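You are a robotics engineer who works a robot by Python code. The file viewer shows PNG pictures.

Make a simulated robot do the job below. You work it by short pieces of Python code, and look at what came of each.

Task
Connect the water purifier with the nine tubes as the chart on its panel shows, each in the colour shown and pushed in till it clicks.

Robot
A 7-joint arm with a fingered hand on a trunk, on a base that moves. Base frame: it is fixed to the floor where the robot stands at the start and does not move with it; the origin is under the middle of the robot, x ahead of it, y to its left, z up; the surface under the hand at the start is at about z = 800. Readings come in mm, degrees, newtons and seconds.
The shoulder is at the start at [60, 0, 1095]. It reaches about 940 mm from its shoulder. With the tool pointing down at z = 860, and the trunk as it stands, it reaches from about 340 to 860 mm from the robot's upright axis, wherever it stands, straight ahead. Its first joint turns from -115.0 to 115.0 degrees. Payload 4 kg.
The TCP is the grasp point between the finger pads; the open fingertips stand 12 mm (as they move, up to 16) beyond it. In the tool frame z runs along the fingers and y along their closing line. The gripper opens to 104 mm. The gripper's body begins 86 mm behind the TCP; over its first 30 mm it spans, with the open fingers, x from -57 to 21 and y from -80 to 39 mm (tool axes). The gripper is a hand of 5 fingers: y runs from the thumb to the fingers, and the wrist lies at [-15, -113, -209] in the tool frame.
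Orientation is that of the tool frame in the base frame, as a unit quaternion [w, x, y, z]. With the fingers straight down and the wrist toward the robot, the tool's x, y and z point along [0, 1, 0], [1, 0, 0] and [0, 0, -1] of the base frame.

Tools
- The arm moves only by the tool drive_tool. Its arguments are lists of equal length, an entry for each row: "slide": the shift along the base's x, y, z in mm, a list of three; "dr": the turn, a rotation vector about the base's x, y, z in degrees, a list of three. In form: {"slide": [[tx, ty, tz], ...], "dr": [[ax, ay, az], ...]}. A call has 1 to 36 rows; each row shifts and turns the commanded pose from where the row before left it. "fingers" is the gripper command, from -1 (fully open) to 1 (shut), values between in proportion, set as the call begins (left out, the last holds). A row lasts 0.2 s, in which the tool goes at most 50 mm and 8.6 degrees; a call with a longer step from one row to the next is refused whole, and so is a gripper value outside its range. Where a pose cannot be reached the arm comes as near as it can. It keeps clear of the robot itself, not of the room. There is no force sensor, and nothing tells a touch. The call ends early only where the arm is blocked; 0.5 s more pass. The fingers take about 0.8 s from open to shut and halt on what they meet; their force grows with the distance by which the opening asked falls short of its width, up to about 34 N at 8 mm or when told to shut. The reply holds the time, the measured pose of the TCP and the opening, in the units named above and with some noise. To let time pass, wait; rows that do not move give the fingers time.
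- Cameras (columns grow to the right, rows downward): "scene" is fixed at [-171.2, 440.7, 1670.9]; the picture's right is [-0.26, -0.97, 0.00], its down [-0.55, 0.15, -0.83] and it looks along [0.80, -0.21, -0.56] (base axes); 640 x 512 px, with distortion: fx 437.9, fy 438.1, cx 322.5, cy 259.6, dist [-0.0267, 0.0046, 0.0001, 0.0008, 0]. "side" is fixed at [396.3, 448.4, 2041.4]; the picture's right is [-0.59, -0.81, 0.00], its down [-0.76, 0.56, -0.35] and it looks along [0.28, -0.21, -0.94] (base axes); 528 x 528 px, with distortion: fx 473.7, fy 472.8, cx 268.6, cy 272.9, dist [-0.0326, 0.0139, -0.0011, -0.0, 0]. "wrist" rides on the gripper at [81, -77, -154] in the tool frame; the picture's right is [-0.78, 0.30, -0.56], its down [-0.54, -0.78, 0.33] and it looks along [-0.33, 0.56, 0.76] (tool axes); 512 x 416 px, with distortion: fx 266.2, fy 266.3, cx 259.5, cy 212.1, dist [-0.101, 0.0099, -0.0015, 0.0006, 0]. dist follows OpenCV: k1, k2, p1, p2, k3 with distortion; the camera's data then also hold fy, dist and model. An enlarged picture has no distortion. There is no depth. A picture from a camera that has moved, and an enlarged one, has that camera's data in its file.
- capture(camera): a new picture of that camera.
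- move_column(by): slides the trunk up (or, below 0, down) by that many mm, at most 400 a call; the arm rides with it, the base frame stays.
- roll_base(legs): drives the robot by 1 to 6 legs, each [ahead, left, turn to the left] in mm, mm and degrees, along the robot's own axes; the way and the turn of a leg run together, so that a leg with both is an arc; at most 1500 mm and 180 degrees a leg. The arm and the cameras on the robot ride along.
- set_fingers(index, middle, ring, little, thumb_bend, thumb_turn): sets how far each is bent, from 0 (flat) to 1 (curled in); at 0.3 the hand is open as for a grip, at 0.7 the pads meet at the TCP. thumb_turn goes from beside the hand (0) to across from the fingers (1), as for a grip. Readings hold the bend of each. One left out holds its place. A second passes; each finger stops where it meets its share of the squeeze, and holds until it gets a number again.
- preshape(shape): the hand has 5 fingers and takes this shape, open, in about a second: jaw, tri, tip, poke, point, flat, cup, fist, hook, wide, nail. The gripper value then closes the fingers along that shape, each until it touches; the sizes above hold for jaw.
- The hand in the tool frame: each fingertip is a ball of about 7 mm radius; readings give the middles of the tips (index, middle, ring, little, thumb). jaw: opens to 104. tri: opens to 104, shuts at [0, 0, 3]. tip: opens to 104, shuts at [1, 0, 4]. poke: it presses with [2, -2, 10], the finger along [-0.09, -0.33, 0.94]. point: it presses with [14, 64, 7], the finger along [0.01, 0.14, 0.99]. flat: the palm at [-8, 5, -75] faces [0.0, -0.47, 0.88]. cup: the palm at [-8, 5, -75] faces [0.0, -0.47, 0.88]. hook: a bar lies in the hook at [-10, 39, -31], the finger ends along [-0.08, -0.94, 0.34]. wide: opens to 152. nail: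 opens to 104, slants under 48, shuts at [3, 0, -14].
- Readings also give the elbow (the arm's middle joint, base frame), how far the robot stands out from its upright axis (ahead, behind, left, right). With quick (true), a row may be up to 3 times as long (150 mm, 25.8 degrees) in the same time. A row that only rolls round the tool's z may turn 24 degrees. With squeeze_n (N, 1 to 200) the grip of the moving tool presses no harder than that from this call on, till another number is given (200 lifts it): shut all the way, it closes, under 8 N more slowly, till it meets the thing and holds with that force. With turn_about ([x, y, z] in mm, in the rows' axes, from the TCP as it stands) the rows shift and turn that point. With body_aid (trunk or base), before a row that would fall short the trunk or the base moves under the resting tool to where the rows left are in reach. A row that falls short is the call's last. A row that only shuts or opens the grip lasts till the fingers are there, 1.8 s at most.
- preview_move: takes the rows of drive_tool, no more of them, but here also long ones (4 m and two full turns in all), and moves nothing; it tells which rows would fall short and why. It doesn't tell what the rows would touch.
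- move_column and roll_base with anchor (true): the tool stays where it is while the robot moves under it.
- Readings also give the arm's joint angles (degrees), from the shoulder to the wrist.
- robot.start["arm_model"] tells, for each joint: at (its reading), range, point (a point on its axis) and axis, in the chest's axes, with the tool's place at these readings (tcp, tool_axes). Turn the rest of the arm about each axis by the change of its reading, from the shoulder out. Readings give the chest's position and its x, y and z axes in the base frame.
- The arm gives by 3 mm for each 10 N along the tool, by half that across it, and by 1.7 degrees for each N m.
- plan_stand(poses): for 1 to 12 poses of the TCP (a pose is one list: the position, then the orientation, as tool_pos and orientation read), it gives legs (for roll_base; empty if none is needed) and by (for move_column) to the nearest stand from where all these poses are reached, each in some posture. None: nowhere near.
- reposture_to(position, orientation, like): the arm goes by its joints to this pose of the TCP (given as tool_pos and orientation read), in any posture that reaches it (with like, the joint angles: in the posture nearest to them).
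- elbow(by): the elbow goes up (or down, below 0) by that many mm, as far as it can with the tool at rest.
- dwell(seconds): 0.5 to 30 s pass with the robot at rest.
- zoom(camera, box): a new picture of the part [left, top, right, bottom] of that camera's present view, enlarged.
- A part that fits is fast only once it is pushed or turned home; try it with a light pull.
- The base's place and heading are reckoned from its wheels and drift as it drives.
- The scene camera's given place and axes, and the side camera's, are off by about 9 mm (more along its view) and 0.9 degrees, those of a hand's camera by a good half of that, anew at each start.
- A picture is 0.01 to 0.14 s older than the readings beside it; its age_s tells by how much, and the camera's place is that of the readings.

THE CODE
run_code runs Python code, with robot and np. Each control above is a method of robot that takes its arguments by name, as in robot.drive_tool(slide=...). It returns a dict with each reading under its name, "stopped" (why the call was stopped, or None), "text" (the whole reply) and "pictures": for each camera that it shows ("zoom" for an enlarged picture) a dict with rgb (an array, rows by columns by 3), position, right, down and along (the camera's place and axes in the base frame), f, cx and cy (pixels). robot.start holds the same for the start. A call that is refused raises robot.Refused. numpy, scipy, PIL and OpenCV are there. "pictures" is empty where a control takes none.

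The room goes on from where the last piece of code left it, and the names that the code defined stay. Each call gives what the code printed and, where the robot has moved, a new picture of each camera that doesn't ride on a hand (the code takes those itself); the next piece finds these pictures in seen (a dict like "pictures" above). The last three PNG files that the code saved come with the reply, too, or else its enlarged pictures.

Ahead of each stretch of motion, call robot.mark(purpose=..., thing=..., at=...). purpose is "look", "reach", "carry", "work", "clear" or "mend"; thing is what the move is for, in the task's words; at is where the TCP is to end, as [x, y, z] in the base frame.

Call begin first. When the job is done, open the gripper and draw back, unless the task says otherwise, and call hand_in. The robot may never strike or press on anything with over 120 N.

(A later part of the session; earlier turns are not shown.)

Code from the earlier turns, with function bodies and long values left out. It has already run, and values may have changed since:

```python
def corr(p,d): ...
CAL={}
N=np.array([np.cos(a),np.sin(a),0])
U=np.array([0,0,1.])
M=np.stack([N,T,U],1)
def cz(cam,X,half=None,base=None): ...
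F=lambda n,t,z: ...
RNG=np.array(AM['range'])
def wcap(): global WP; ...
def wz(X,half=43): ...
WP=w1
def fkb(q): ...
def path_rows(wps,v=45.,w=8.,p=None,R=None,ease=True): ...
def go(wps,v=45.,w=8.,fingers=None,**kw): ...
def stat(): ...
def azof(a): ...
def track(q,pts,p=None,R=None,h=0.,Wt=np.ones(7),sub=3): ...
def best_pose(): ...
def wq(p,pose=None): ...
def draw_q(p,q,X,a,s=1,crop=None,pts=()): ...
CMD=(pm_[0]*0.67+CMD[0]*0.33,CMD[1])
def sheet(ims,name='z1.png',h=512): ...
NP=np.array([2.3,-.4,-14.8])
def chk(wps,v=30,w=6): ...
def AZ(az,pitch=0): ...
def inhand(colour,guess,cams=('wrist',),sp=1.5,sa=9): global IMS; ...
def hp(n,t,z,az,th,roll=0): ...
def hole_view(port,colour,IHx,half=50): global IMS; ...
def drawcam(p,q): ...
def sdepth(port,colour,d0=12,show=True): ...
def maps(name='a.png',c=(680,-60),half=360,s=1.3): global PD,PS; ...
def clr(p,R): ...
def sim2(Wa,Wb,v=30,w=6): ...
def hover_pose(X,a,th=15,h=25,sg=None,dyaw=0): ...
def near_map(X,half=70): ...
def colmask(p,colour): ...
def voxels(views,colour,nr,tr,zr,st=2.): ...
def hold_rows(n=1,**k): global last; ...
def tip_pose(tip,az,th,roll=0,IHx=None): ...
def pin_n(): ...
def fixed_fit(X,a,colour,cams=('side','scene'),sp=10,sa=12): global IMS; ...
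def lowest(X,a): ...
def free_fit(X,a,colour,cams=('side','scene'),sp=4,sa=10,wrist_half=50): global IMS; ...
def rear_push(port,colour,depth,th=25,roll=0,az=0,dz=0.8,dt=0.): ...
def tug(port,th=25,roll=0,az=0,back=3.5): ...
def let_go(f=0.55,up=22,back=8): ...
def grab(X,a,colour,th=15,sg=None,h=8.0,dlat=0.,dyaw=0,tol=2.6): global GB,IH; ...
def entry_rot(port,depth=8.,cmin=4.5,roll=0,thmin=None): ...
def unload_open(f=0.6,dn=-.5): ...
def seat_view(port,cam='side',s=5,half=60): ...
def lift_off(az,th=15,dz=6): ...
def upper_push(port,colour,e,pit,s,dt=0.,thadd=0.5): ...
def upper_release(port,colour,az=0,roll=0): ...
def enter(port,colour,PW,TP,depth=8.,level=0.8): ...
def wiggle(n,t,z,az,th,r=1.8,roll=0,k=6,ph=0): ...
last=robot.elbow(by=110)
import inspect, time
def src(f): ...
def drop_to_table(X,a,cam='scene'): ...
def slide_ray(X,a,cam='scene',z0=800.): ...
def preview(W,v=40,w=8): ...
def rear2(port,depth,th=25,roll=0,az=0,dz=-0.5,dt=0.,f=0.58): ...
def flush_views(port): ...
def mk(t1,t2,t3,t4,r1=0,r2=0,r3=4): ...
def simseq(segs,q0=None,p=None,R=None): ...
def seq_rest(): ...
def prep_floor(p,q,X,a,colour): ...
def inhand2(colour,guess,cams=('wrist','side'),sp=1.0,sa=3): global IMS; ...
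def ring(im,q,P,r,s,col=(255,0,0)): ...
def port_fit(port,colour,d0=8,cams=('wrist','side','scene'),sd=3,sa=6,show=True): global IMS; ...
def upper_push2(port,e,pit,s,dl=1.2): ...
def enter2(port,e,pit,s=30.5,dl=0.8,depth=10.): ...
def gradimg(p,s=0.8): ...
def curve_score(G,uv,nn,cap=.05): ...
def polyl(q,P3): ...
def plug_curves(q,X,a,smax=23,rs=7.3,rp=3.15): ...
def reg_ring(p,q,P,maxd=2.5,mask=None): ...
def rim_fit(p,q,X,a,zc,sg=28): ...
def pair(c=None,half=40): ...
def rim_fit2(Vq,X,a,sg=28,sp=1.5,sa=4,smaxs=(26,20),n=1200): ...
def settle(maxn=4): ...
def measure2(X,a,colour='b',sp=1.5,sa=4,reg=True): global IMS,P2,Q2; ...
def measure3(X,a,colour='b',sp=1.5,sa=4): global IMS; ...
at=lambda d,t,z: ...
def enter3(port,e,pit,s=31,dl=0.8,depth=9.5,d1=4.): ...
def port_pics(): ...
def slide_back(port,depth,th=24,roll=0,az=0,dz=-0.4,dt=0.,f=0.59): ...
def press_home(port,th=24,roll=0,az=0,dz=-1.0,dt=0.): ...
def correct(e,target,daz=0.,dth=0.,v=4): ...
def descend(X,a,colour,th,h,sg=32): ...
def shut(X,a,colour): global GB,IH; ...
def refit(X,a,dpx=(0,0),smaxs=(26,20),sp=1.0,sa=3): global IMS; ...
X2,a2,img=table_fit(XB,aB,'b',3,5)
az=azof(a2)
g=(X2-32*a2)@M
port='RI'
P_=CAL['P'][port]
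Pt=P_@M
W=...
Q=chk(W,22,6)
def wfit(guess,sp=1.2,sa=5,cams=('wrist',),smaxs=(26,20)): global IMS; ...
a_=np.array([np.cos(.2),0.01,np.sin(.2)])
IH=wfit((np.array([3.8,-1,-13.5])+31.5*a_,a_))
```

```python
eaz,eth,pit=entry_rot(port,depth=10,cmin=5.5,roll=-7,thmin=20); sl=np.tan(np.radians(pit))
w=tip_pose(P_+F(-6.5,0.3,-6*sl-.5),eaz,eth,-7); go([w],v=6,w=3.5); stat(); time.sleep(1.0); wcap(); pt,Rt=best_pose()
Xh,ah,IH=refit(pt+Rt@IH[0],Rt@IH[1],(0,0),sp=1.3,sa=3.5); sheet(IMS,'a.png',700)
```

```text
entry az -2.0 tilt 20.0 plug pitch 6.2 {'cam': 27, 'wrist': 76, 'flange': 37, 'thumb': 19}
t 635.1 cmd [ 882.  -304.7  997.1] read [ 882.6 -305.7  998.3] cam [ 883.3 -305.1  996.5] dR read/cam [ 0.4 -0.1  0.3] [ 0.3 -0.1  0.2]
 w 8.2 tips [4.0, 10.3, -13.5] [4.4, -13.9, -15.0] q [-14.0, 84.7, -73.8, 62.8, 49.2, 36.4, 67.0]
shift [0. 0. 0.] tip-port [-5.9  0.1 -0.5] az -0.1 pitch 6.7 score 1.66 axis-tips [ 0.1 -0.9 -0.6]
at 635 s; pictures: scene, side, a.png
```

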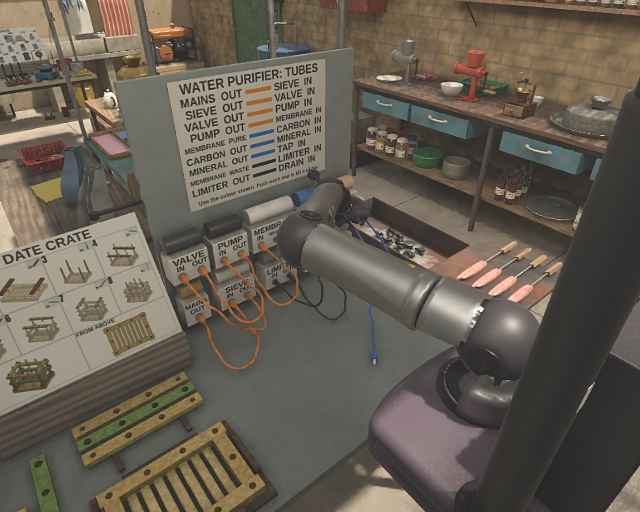

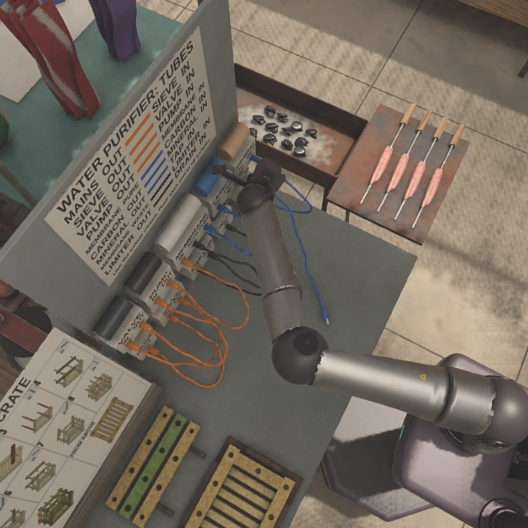

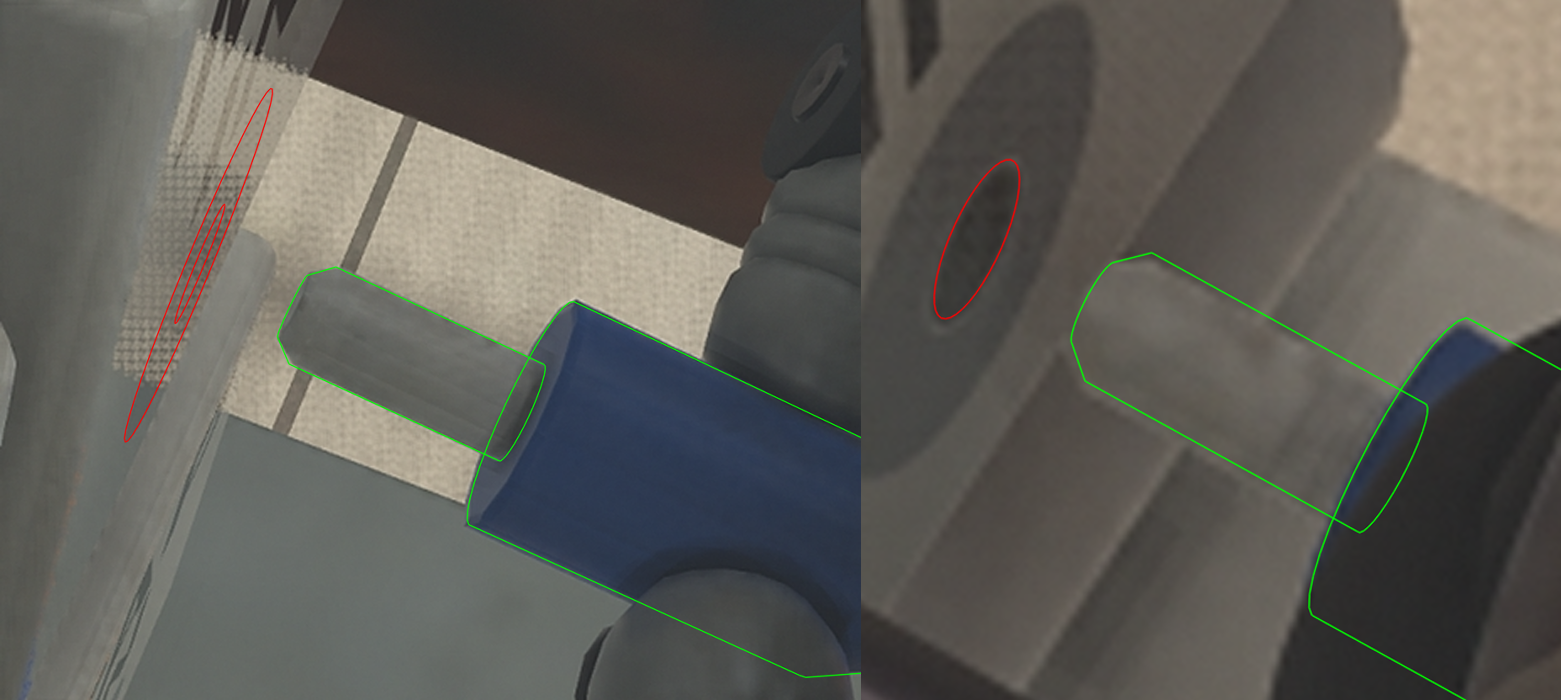

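```python
robot.mark(purpose='work',thing='blue tube into MINERAL IN',at=list(map(float,CMD[0]+N*17)))
ok=enter3(port,np.array([-5.9,0.0,-0.4]),6.7,dl=0.7,depth=10.8)
sheet(port_pics(),'a.png',650)
```

```text
stage 1 pinch [ 889.3 -303.  1011.9] extra lag [0.3 0.  0.9]
t 636.7 cmd [ 891.9 -304.5  997.9] read [ 892.2 -304.7  997.7] cam [ 892.2 -305.8  997. ] dR read/cam [ 0.2 -0.3  0.3] [ 0.3 -0.2  0.2]
 w 8.3 tips [4.0, 10.3, -13.5] [2.6, -12.2, -15.4] q [-12.9, 85.4, -74.5, 59.8, 48.6, 37.9, 68.7]
cam clr 26.7
stage 2 pinch [ 895.2 -301.8 1014.9] extra lag [ 1.2 -0.7  0.4]
t 637.9 cmd [ 898.7 -304.  1000.4] read [ 897.8 -305.2 1000.8] cam [ 898.4 -302.9 1000. ] dR read/cam [ 0.2 -0.2  0.3] [ 0.3 -0.1  0.2]
 w 8.2 tips [2.4, 9.4, -12.5] [3.3, -13.0, -16.4] q [-12.5, 85.7, -75.0, 58.2, 48.2, 39.0, 69.6]
at 638 s; pictures: scene, side, a.png
```

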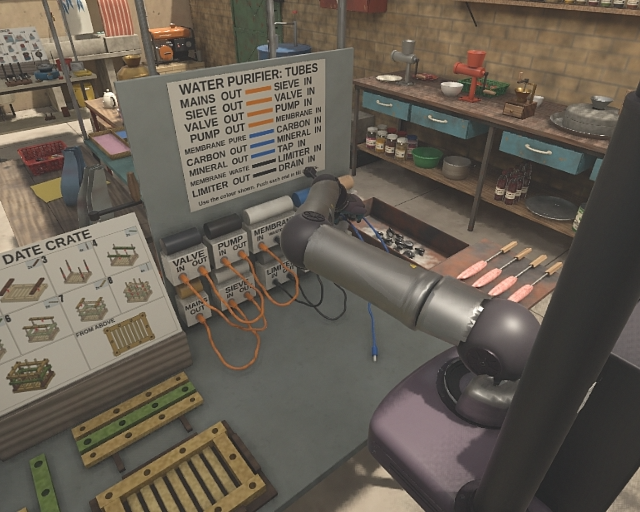

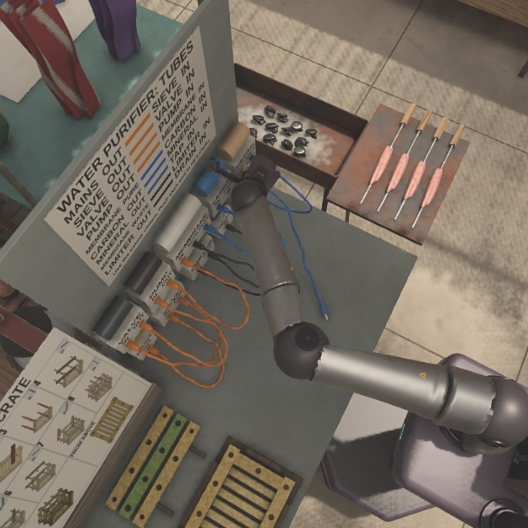

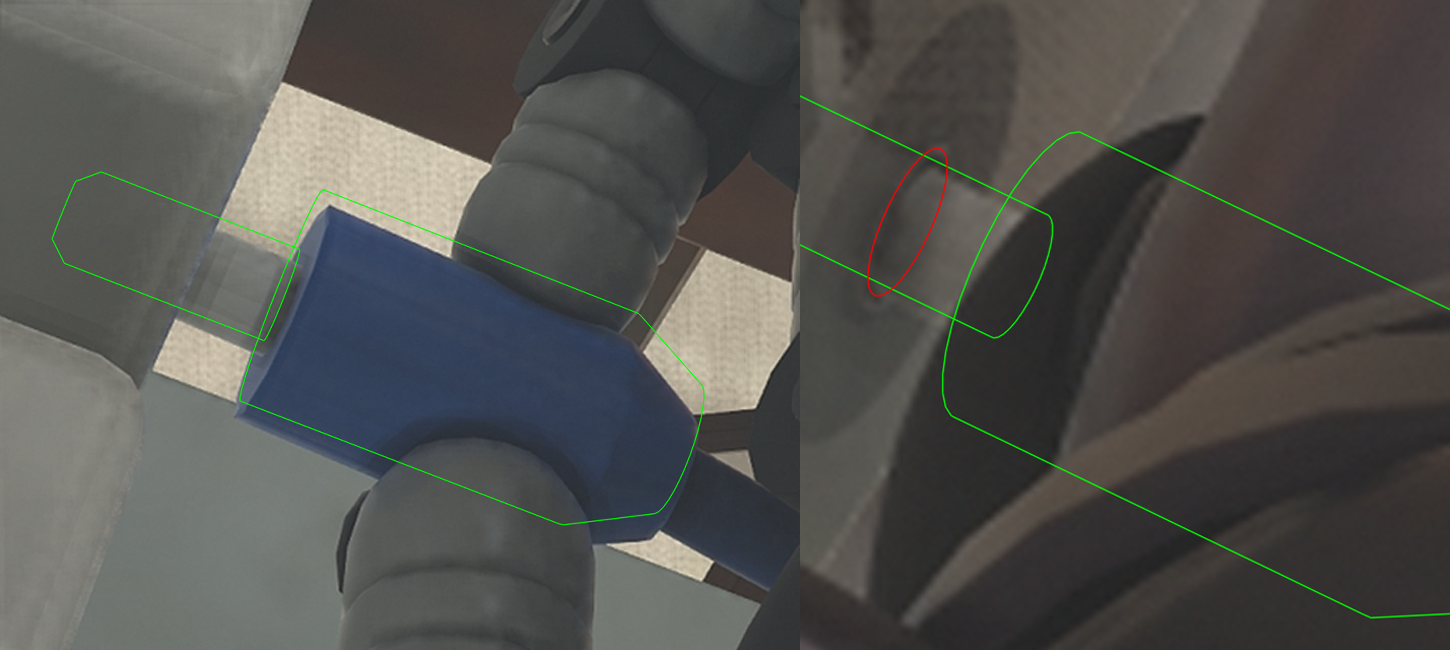

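```python
slide_back(port,8.5,roll=-5,az=-1,dt=0.2,f=0.61)
p=wz(P_-28*N,55); i0=draw_q(p,wq(p,best_pose()),P_+8*N,N)
ims=press_home(port,roll=-5,az=-1,dz=-1.1,dt=0.1)
sheet([i0]+ims[:2],'a.png',500)
```

```text
t 640.8 cmd [ 883.8 -304.1 1000.6] read [ 884.4 -304.7 1000.1] cam [ 885.5 -305.6 1001.1] dR read/cam [ 0.1 -0.   0.1] [0.1 0.  0. ]
 w 21.1 tips [2.1, 17.5, -13.8] [3.4, -18.8, -15.0] q [-14.1, 83.0, -71.6, 66.0, 54.2, 31.6, 62.4]
[ 881.1 -303.5 1014.9]
t 642.7 cmd [ 883.8 -304.1 1000.6] read [ 881.9 -306.3  999.9] cam [ 883.1 -305.5 1000. ] dR read/cam [0.2 0.2 0.1] [ 0.   0.1 -0.1]
 w 0.2 tips [3.6, 3.7, -13.8] [1.7, -11.2, -14.4] q [-14.1, 83.0, -71.5, 66.1, 54.2, 31.6, 62.4]
t 644.1 cmd [ 895.4 -304.2  999.9] read [ 889.4 -306.7  998.8] cam [ 891.3 -305.7  999.3] dR read/cam [ 0.4  0.3 -0.1] [ 0.3  0.1 -0.2]
 w 0.2 tips [4.4, 3.2, -13.0] [1.7, -11.2, -14.4] q [-13.1, 84.0, -72.2, 63.4, 53.5, 33.1, 64.3]
pinch [ 886.5 -304.5 1013.4]
at 644 s; pictures: scene, side, a.png
```

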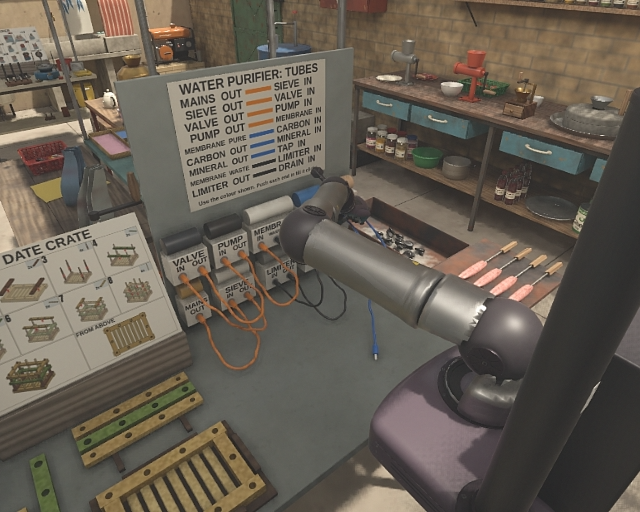

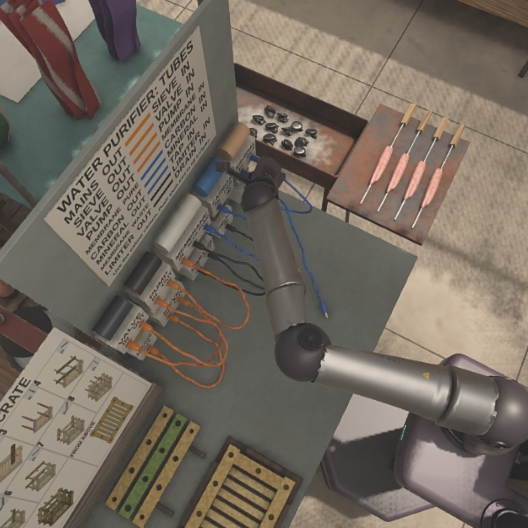

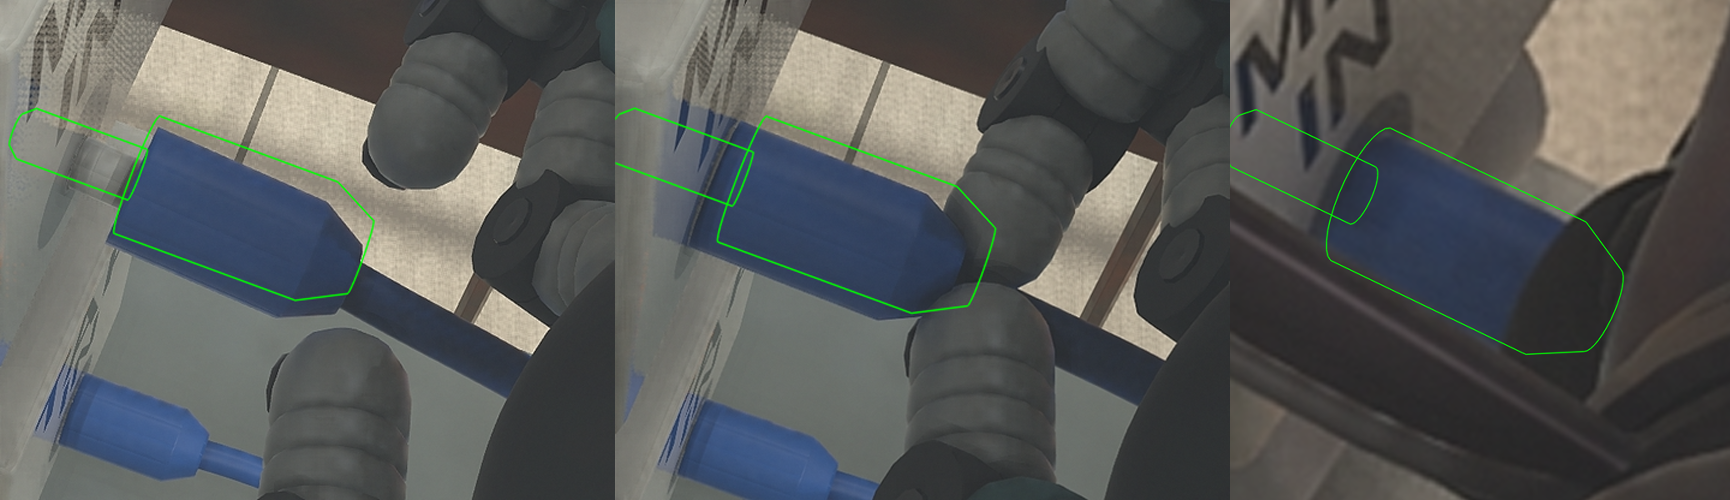

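```python
tug(port); wcap(); ims=flush_views(port)[:2]
maps(); sheet(ims,'z1.png',400)
```

```text
t 645.0 cmd [ 885.9 -304.2  999.9] read [ 887.7 -304.8 1001.2] cam [ 889.2 -305.1  999.8] dR read/cam [ 0.2 -0.1  0.2] [ 0.1 -0.   0. ]
 w 0.2 tips [4.4, 3.2, -13.0] [1.7, -11.2, -14.4] q [-13.8, 83.1, -71.5, 65.3, 53.8, 31.7, 63.1]
pulled [-2.   1.3  1.4]
at 645 s; pictures: scene, side, a.png, z1.png
```

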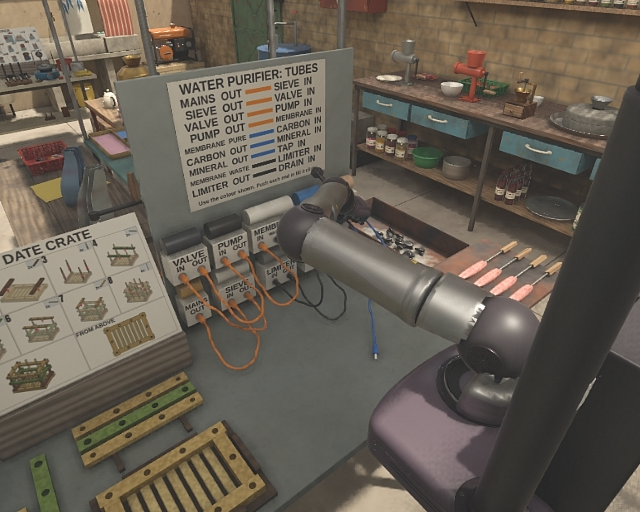

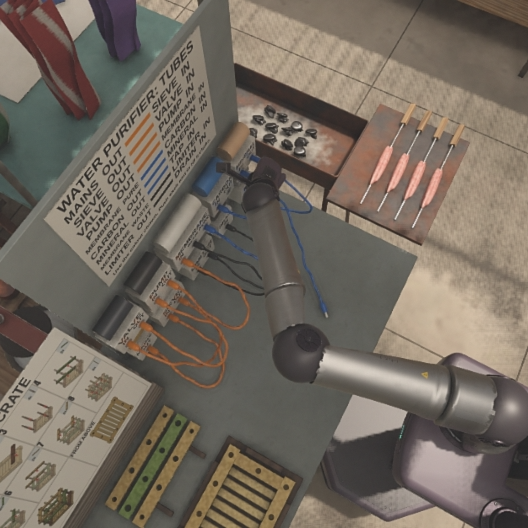

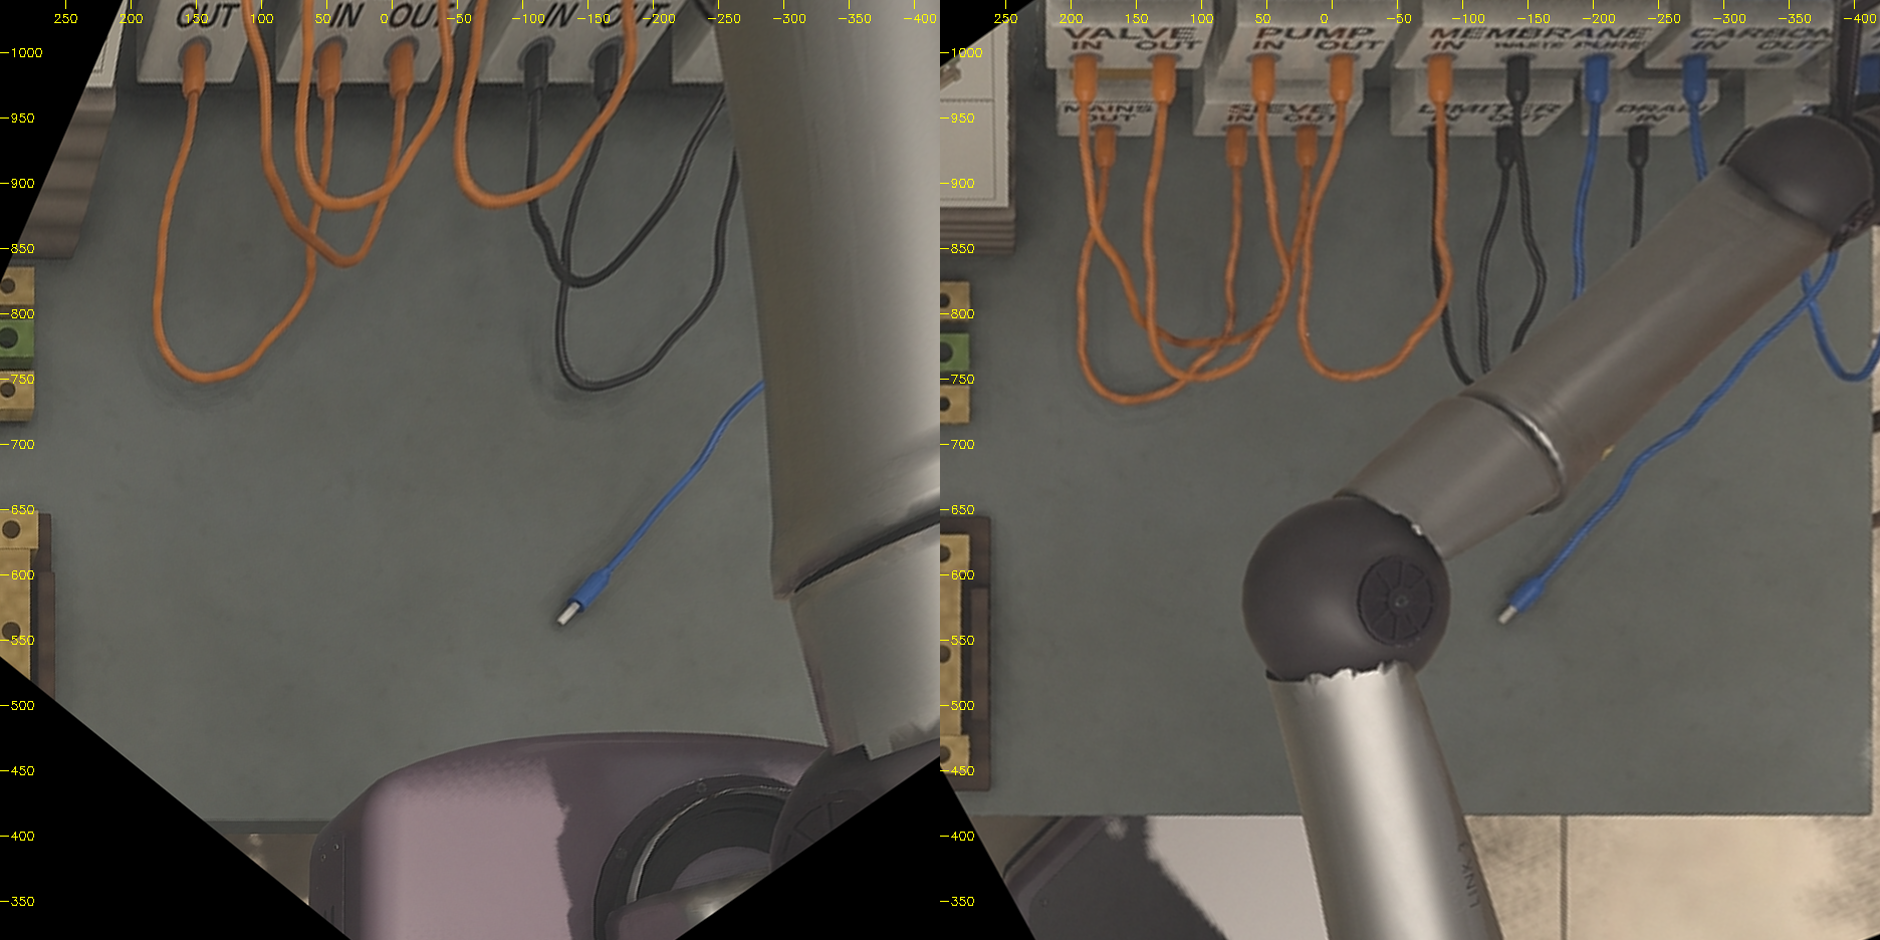

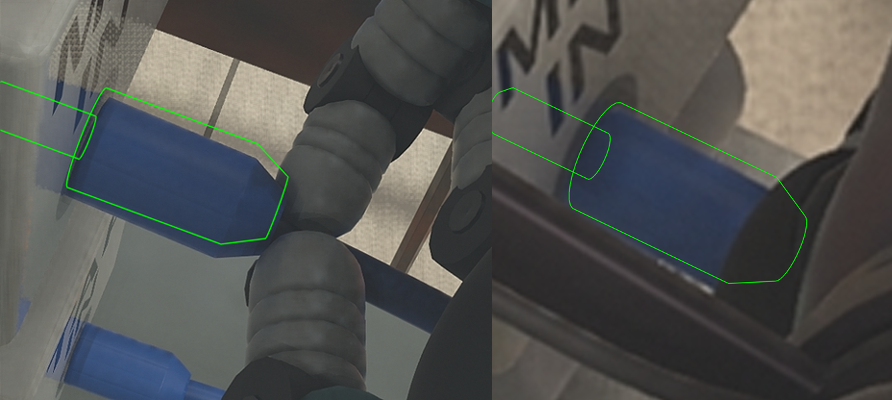

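```python
X=F(563,-129,804); a=AZ(138)*np.cos(np.radians(14))-U*np.sin(np.radians(14))
XB,aB=free_fit(X,a,'b',cams=('scene','side'),sp=3,sa=8); ims=list(IMS)
c=pin_n(); g=(XB-32*aB)@M; az=azof(aB)
W=[hp(c[0]-9,c[1],c[2]+26,-1,24,-5),hp(832,-292,1064,14,23),hp(748,-258,1064,47,20),hp(660,-208,1005,88,16),hp(g[0]+10,g[1]-9,900,az-12,11),hover_pose(XB,aB,7,42,32)]
Q=chk(W,38,7); print(Q[::2].round()); r=preview(W+[hover_pose(XB,aB,6,11,32)],38,7)
PtO=CAL['P']['CO']@M
Wb=[hover_pose(XB,aB,6,11,32),hp(g[0]+14,g[1]-8,850,az-6,12),hp(636,-178,925,110,20),hp(690,-205,1010,78,26),hp(768,-228,1046,42,29,0),hp(833,-237,1032,13,27,-2),hp(868,PtO[1],1014,0,23,-3)]
Q=sim2(W,Wb,21,5.5); print(Q[-34::3].round(),np.abs(np.diff(Q,axis=0)).max())
sheet(ims,'a.png',420)
```

```text
plug [ 563.2 -128.5  805.7] az 138.6 pitch -10.6 lowest 801.3 axis z at grip 811.4 [(47, 50), (53, 54)] score 64
clearance {'cam': 59, 'wrist': 113, 'flange': 63, 'thumb': 41} end q [  62.   69.   28.  100.   22.   27. -117.] min|J6| 5.0 margin [ 45.  55.  75.  45. 100.  82.  55.] maxstep 17.0
[[ -15.   81.  -72.   67.   53.   33.   62.]
 [ -11.   64.  -57.   79.   58.   23.   32.]
 [   2.   48.  -34.   90.   62.   12.   -2.]
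 [  26.   39.   -5.   97.   64.    5.  -32.]
 [  45.   37.   15.  101.   60.    7.  -51.]
 [  57.   40.   26.  105.   57.   11.  -66.]
 [  63.   43.   30.  106.   51.   16.  -77.]
 [  66.   47.   31.  107.   45.   21.  -87.]
 [  67.   52.   31.  107.   39.   25.  -97.]
 [  65.   58.   30.  105.   31.   27. -105.]
 [  63.   67.   28.  102.   24.   27. -114.]]
23 every row is in reach
fingertips at the last pose, as now bent (base frame): [[594.0, 118.0, 810.0], [608.0, 107.0, 854.0], [625.0, 101.0, 860.0], [636.0, 96.0, 862.0], [592.0, 103.0, 812.0]]
[[  64.   62.   29.  104.   27.   28. -108.]
 [  63.   69.   28.  100.   22.   27. -117.]
 [  62.   72.   27.   97.   23.   27. -115.]
 [  62.   65.   27.   98.   29.   31. -103.]
 [  63.   59.   28.   99.   37.   31.  -92.]
 [  65.   53.   30.  102.   46.   26.  -83.]
 [  65.   49.   32.  103.   55.   19.  -75.]
 [  66.   48.   39.  104.   65.    4.  -71.]
 [  68.   54.   52.  103.   64.  -17.  -62.]
 [  61.   58.   54.   98.   63.  -36.  -48.]
 [  50.   62.   52.   89.   67.  -52.  -40.]
 [  39.   68.   50.   73.   75.  -64.  -41.]] 13.28448895618698
at 645 s; pictures: scene, side, a.png
```

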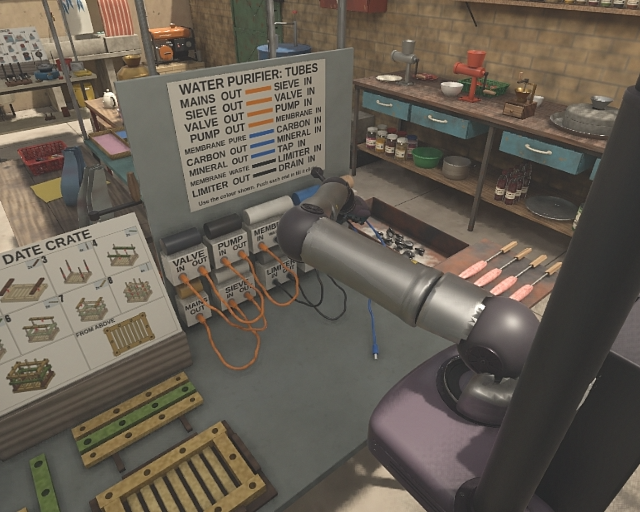

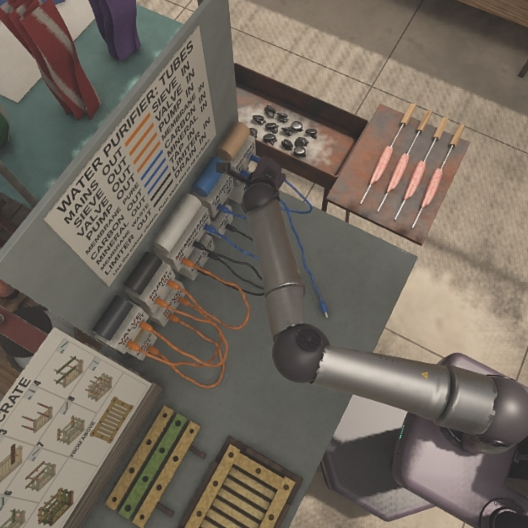

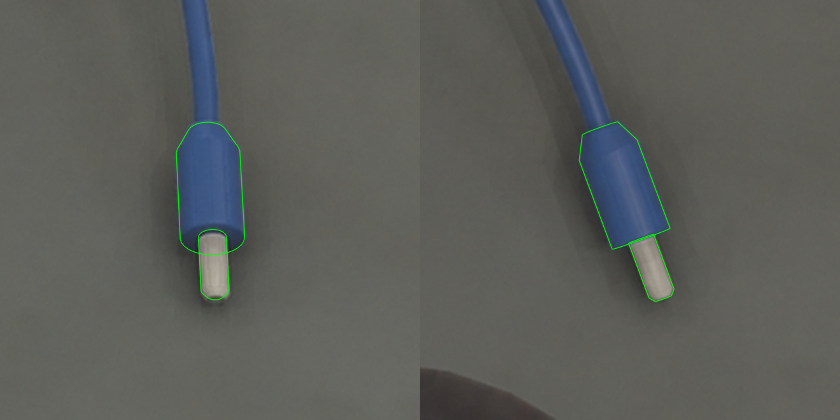

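```python
robot.mark(purpose='clear',thing='blue tube at MINERAL IN',at=list(map(float,W[0][0])))
w0=let_go(f=0.57,up=26,back=9)
robot.mark(purpose='reach',thing='blue tube (CARBON OUT to MINERAL IN), free plug',at=list(map(float,hover_pose(XB,aB,6,11,32)[0])))
go([w0]+W[1:],v=35,w=6.5); stat(); wcap()
X2,a2=free_fit(XB,aB,'b',cams=('wrist','side','scene'),sp=3,sa=6)
sheet(IMS+seat_view('RI')[1:],'a.png',450)
print(sdepth('RI','b',14.5)[0])
```

```text
t 652.2 cmd [ 587.4 -149.3  827. ] read [ 587.5 -148.9  828.9] cam [ 588.4 -147.7  828.6] dR read/cam [-0.1  0.3 -0.2] [-0.   0.2 -0.3]
 w 23.4 tips [2.5, 19.3, -13.6] [2.6, -19.5, -14.8] q [53.6, 65.6, 17.4, 100.5, 42.2, 31.3, -130.7]
plug [ 567.4 -131.4  803. ] az 138.3 pitch -16.4 lowest 800.3 axis z at grip 811.7 [(112, 135), (52, 54), (46, 51)] score 92
  side depth (array([14.8,  0.4, -0.1]), -0.1, [(36, 38)])
14.808371205159943
at 652 s; pictures: scene, side, a.png
```

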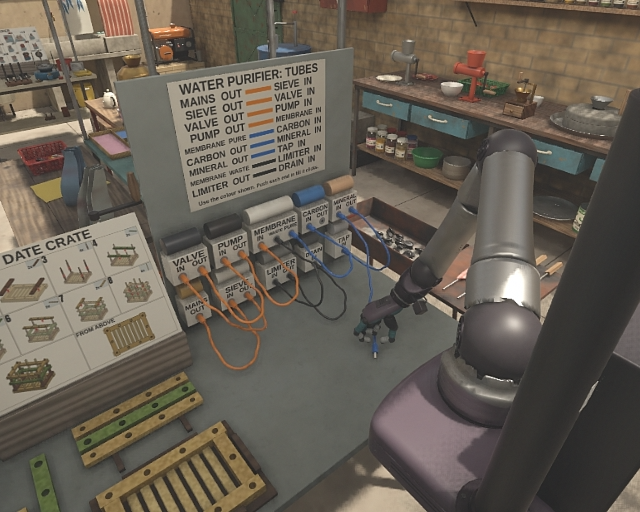

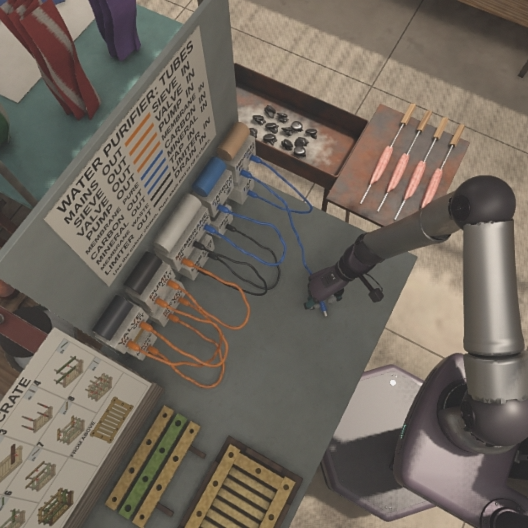

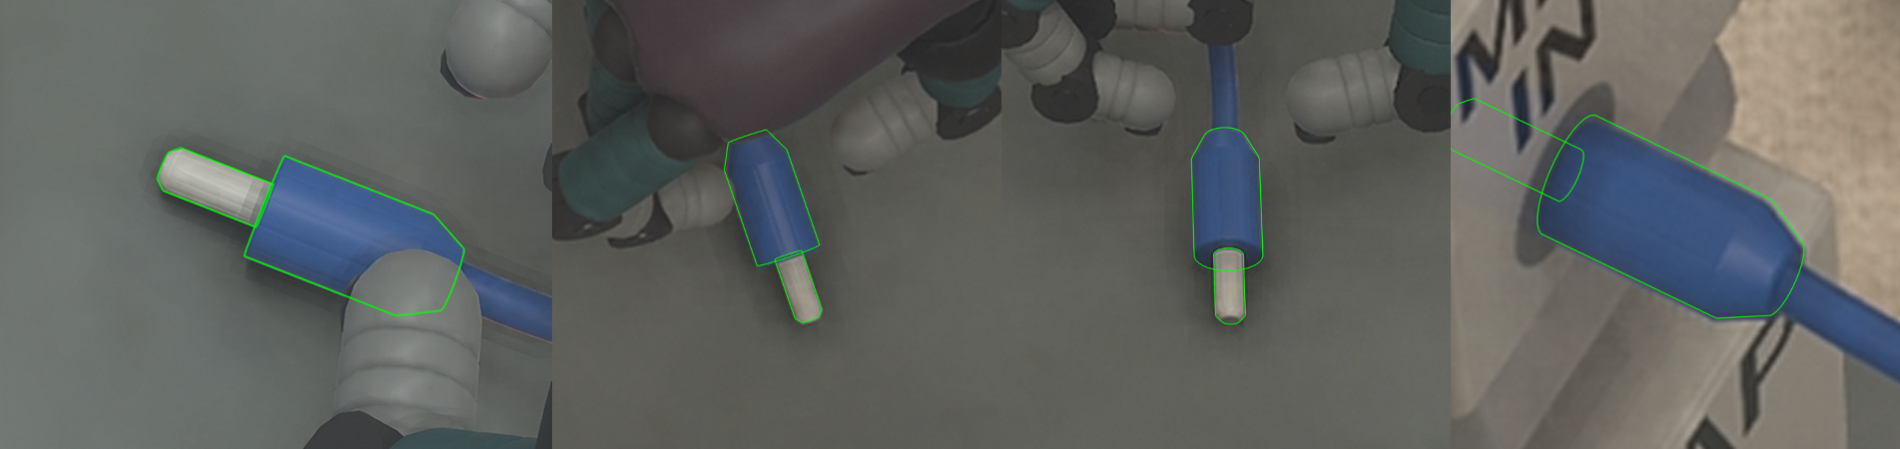

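```python
X2,a2=descend(X2,a2,'b',6,12.0,sg=31.5)
sheet(IMS,'a.png',450)
```

```text
t 653.8 cmd [ 590.5 -152.2  797. ] read [ 591.6 -151.   796.7] cam [ 591.  -151.3  797.3] dR read/cam [-0.1  0.4  0.1] [-0.1  0.3  0. ]
 w 23.4 tips [2.5, 19.3, -13.6] [2.6, -19.5, -14.8] q [54.4, 70.7, 18.2, 97.5, 41.8, 28.9, -133.2]
plug [ 567.  -130.8  803.8] az 138.3 pitch -16.3 lowest 801.0 axis z at grip 812.5 [(139, 144), (46, 54), (45, 51)] score 94
index [-31.4 -20.3  -1.9] thumb [-31.8  18.5  -0.7] NP [-32.1  -0.6  -0.8] [ 590.6 -150.9  812. ]
at 654 s; pictures: scene, side, a.png
```

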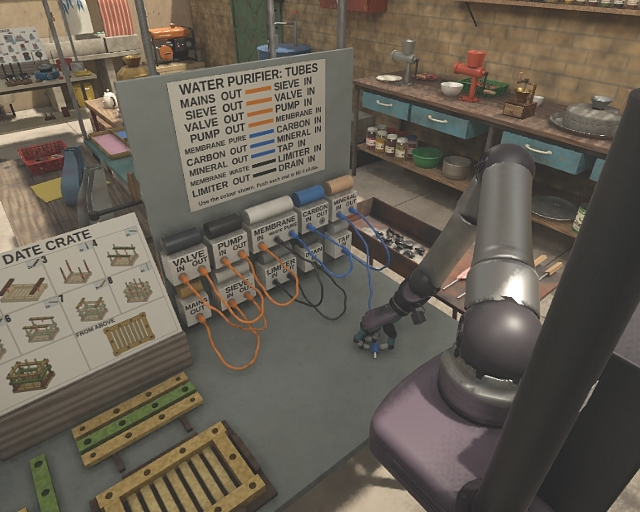

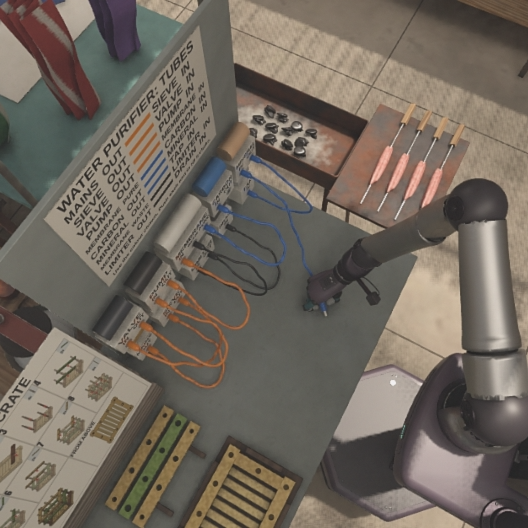

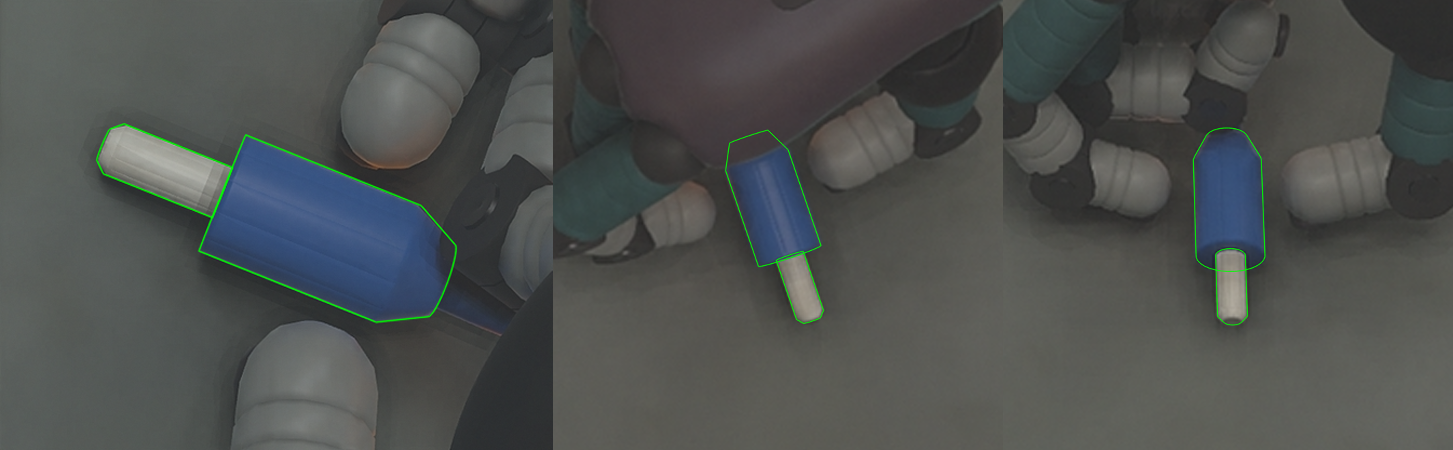

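```python
ah=AZ(azof(a2)); go([(CMD[0]+U*2.2-ah*0.9,CMD[1])],v=4); 
shut(X2,a2,'b'); az=azof(a2); g=pin_n()
port='CO'; P_=CAL['P'][port]; Pt=P_@M
W=[hp(g[0]+14,g[1]-8,850,az-6,12),hp(636,-180,925,110,20),hp(688,-208,1010,78,26),hp(768,-232,1048,42,29,0),hp(833,-239,1033,13,27,-2),hp(868,Pt[1],1014,0,23,-3)]
Q=chk(W,20,5.2); print(Q[::3].round())
sheet(IMS,'a.png',450)
```

```text
t 655.8 cmd [ 591.2 -152.8  799.2] read [ 591.2 -153.   801. ] cam [ 592.6 -152.5  799.6] dR read/cam [-0.   0.5  0.1] [ 0.   0.2 -0.1]
 w 9.7 tips [4.3, 10.0, -13.7] [3.0, -13.5, -15.1] q [54.3, 70.4, 18.1, 97.5, 41.7, 29.2, -132.9]
tip [ 566.3 -132.8  802.9] az 140.9 pitch -16.7 | tool tip [32.3 -1.9  0.5] theta 22.9 psi -2.5 cam lead 18.0 [(128, 143), (45, 54), (43, 51)] score 85
   index [-31.9 -10.6   2.1] thumb [-32.6  12.9   3.1] middle [-58.    4.2  34.6]
clearance {'cam': 58, 'wrist': 115, 'flange': 72, 'thumb': 52} end q [ -9.  63. -36.  73. 164. -26. -72.] min|J6| 1.0 margin [ 58.  58. 111.  48.   0.  77.  42.] maxstep 15.0
[[  54.   69.   18.   97.   42.   31. -130.]
 [  52.   63.   15.   96.   46.   37. -116.]
 [  52.   57.   14.   98.   52.   38. -103.]
 [  54.   50.   16.  101.   60.   35.  -95.]
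 [  53.   45.   17.  103.   69.   29.  -86.]
 [  53.   43.   20.  104.   82.   18.  -83.]
 [  45.   41.   17.  102.  114.    9.  -97.]
 [  18.   42.  -10.   99.  144.    8.  -98.]
 [  -3.   51.  -30.   91.  161.   -1.  -89.]
 [  -9.   61.  -36.   76.  164.  -21.  -74.]]
at 656 s; pictures: scene, side, a.png
```

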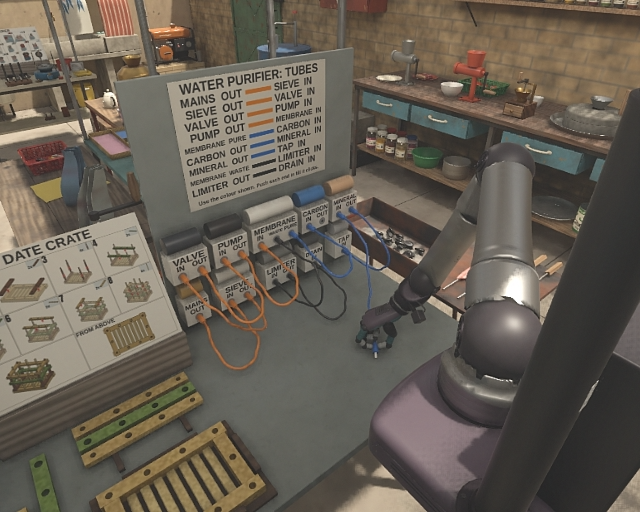

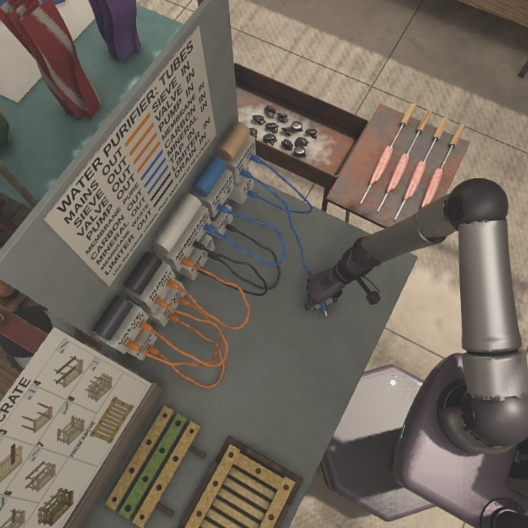

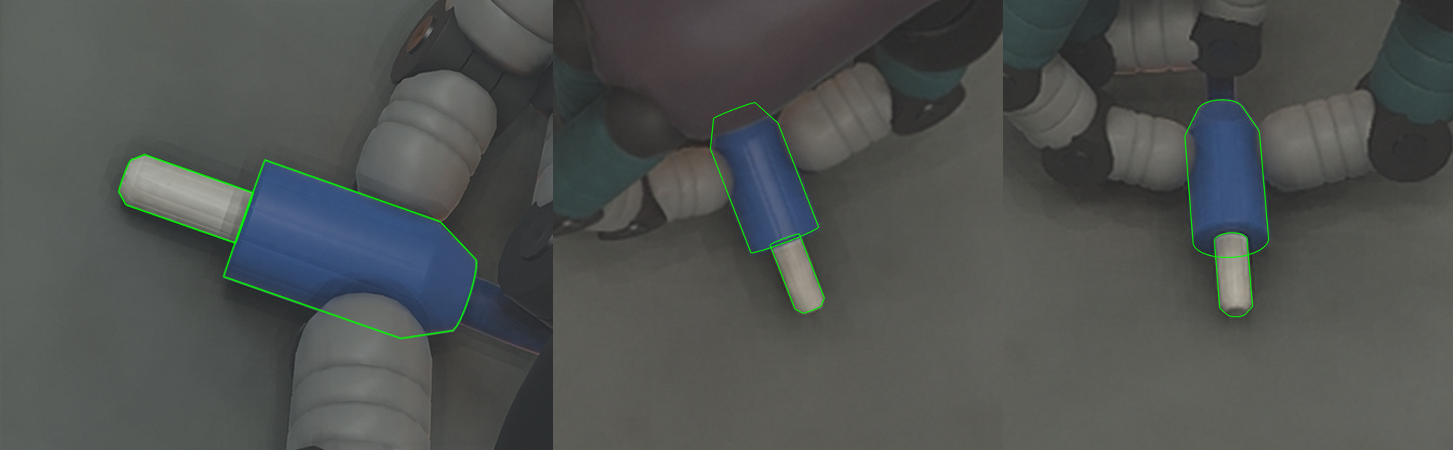

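```python
import itertools
def mkco(r1,r2,r3,t1,t2,t3,a1=110,a2_=78,a3=42):
    return [hp(g[0]+14,g[1]-8,850,az-6,12,r1*.4),hp(636,-180,925,a1,t1,r1),hp(688,-208,1010,a2_,t2,r2),hp(768,-232,1048,a3,t3,r3),hp(833,-239,1033,13,27,(r3-3)/2),hp(868,Pt[1],1014,0,23,-3)]
qn=np.array(last['joint angles']); res=[]
for r1,r2,r3 in [(0,0,0),(-8,-10,-8),(-14,-16,-10),(-14,-8,0),(8,10,8),(14,16,10),(0,-12,-12),(0,12,12)]:
    for t1,t2,t3 in [(20,26,29),(26,33,33),(14,18,22)]:
        Wc=mkco(r1,r2,r3,t1,t2,t3); Q=track(qn,path_rows(Wc,20,5.2),sub=2); mg=np.minimum(Q-RNG[:,0],RNG[:,1]-Q).min()
        print((r1,r2,r3,t1,t2,t3),Q[-1].round(),'min|J6| %d margin %d step %d'%(np.abs(Q[:,5]).min(),mg,np.abs(np.diff(Q,axis=0)).max()))
```

```text
(0, 0, 0, 20, 26, 29) [ -9.  63. -36.  73. 164. -26. -72.] min|J6| 1 margin 0 step 15
(0, 0, 0, 26, 33, 33) [ -9.  63. -36.  73. 164. -26. -72.] min|J6| 1 margin 0 step 14
(0, 0, 0, 14, 18, 22) [ 32.  63.  35.  73.  87. -56. -41.] min|J6| 1 margin 41 step 7
(-8, -10, -8, 20, 26, 29) [ -9.  63. -36.  73. 164. -26. -72.] min|J6| 2 margin 0 step 14
(-8, -10, -8, 26, 33, 33) [ -9.  63. -36.  73. 164. -26. -72.] min|J6| 2 margin 0 step 14
(-8, -10, -8, 14, 18, 22) [ -9.  63. -36.  73. 164. -26. -72.] min|J6| 0 margin 0 step 17
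(-14, -16, -10, 20, 26, 29) [ -9.  63. -36.  73. 164. -26. -72.] min|J6| 2 margin 0 step 15
(-14, -16, -10, 26, 33, 33) [ -9.  63. -36.  73. 164. -26. -72.] min|J6| 2 margin 0 step 16
(-14, -16, -10, 14, 18, 22) [ -9.  63. -36.  73. 164. -26. -72.] min|J6| 1 margin 0 step 19
(-14, -8, 0, 20, 26, 29) [ -9.  63. -36.  73. 164. -26. -72.] min|J6| 1 margin 0 step 11
(-14, -8, 0, 26, 33, 33) [ -9.  63. -36.  73. 164. -26. -72.] min|J6| 1 margin 0 step 11
(-14, -8, 0, 14, 18, 22) [ -9.  63. -36.  73. 164. -26. -72.] min|J6| 0 margin 0 step 14
(8, 10, 8, 20, 26, 29) [-23.  82. -73.  73.  55.  34.  63.] min|J6| 7 margin 42 step 14
(8, 10, 8, 26, 33, 33) [-23.  82. -73.  73.  56.  34.  63.] min|J6| 4 margin 42 step 16
(8, 10, 8, 14, 18, 22) [-23.  81. -72.  73.  54.  33.  64.] min|J6| 11 margin 42 step 13
(14, 16, 10, 20, 26, 29) [-23.  81. -72.  73.  54.  33.  64.] min|J6| 10 margin 42 step 13
(14, 16, 10, 26, 33, 33) [-23.  82. -72.  73.  55.  34.  64.] min|J6| 8 margin 42 step 14
(14, 16, 10, 14, 18, 22) [-22.  81. -71.  73.  53.  33.  65.] min|J6| 13 margin 42 step 13
(0, -12, -12, 20, 26, 29) [ -9.  63. -36.  73. 164. -26. -72.] min|J6| 2 margin 0 step 15
(0, -12, -12, 26, 33, 33) [ -9.  63. -36.  73. 164. -26. -72.] min|J6| 2 margin 0 step 16
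(0, -12, -12, 14, 18, 22) [ -9.  63. -36.  73. 164. -26. -72.] min|J6| 2 margin 0 step 18
(0, 12, 12, 20, 26, 29) [-22.  80. -70.  73.  51.  32.  65.] min|J6| 11 margin 41 step 12
(0, 12, 12, 26, 33, 33) [-22.  81. -71.  73.  52.  33.  65.] min|J6| 10 margin 41 step 13
(0, 12, 12, 14, 18, 22) [-22.  80. -70.  73.  50.  32.  66.] min|J6| 13 margin 41 step 12
at 656 s; pictures: none, as the robot has not moved
```

```python
W=mkco(5,14,13,18,24,27)
robot.mark(purpose='carry',thing='blue tube to CARBON OUT',at=list(map(float,W[-1][0])))
c0=(CMD[0]+CMD[1]@NP)@M
go([hp(c0[0]+1,c0[1]-1,c0[2]+7,az,6)],v=6,fingers=1.0,squeeze_n=22); stat(); wcap()
IH=inhand('b',IH,cams=('wrist','side','scene'),sp=1.2,sa=4)
Q=chk(W,20,5.2); r=preview(W,20,5.2)
sheet(IMS,'a.png',450)
```

```text
t 656.7 cmd [ 592.2 -153.8  806.2] read [ 592.5 -153.2  807.6] cam [ 593.9 -153.4  807.1] dR read/cam [-0.1  0.4  0.1] [-0.2  0.2  0. ]
 w 7.5 tips [4.5, 10.1, -13.6] [3.2, -13.1, -15.1] q [54.2, 69.3, 18.1, 97.8, 41.6, 29.7, -132.2]
tip [ 566.9 -133.9  810. ] az 141.7 pitch -16.5 | tool tip [32.5 -2.6  0.4] theta 22.6 psi -3.1 cam lead 19.8 [(128, 143), (41, 54), (41, 51)] score 85
   index [-31.9 -11.    2. ] thumb [-32.4  12.3   3.2] middle [-59.8   3.2  38.8]
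clearance {'cam': 58, 'wrist': 115, 'flange': 72, 'thumb': 52} end q [-22.  80. -70.  73.  50.  32.  66.] min|J6| 14.0 margin [ 59.  59.  77.  54. 106.  77.  43.] maxstep 12.0
30 every row is in reach
fingertips at the last pose, as now bent (base frame): [[894.0, 143.0, 1015.0], [862.0, 144.0, 1050.0], [844.0, 138.0, 1050.0], [833.0, 133.0, 1050.0], [883.0, 163.0, 1015.0]]
at 657 s; pictures: scene, side, a.png
```

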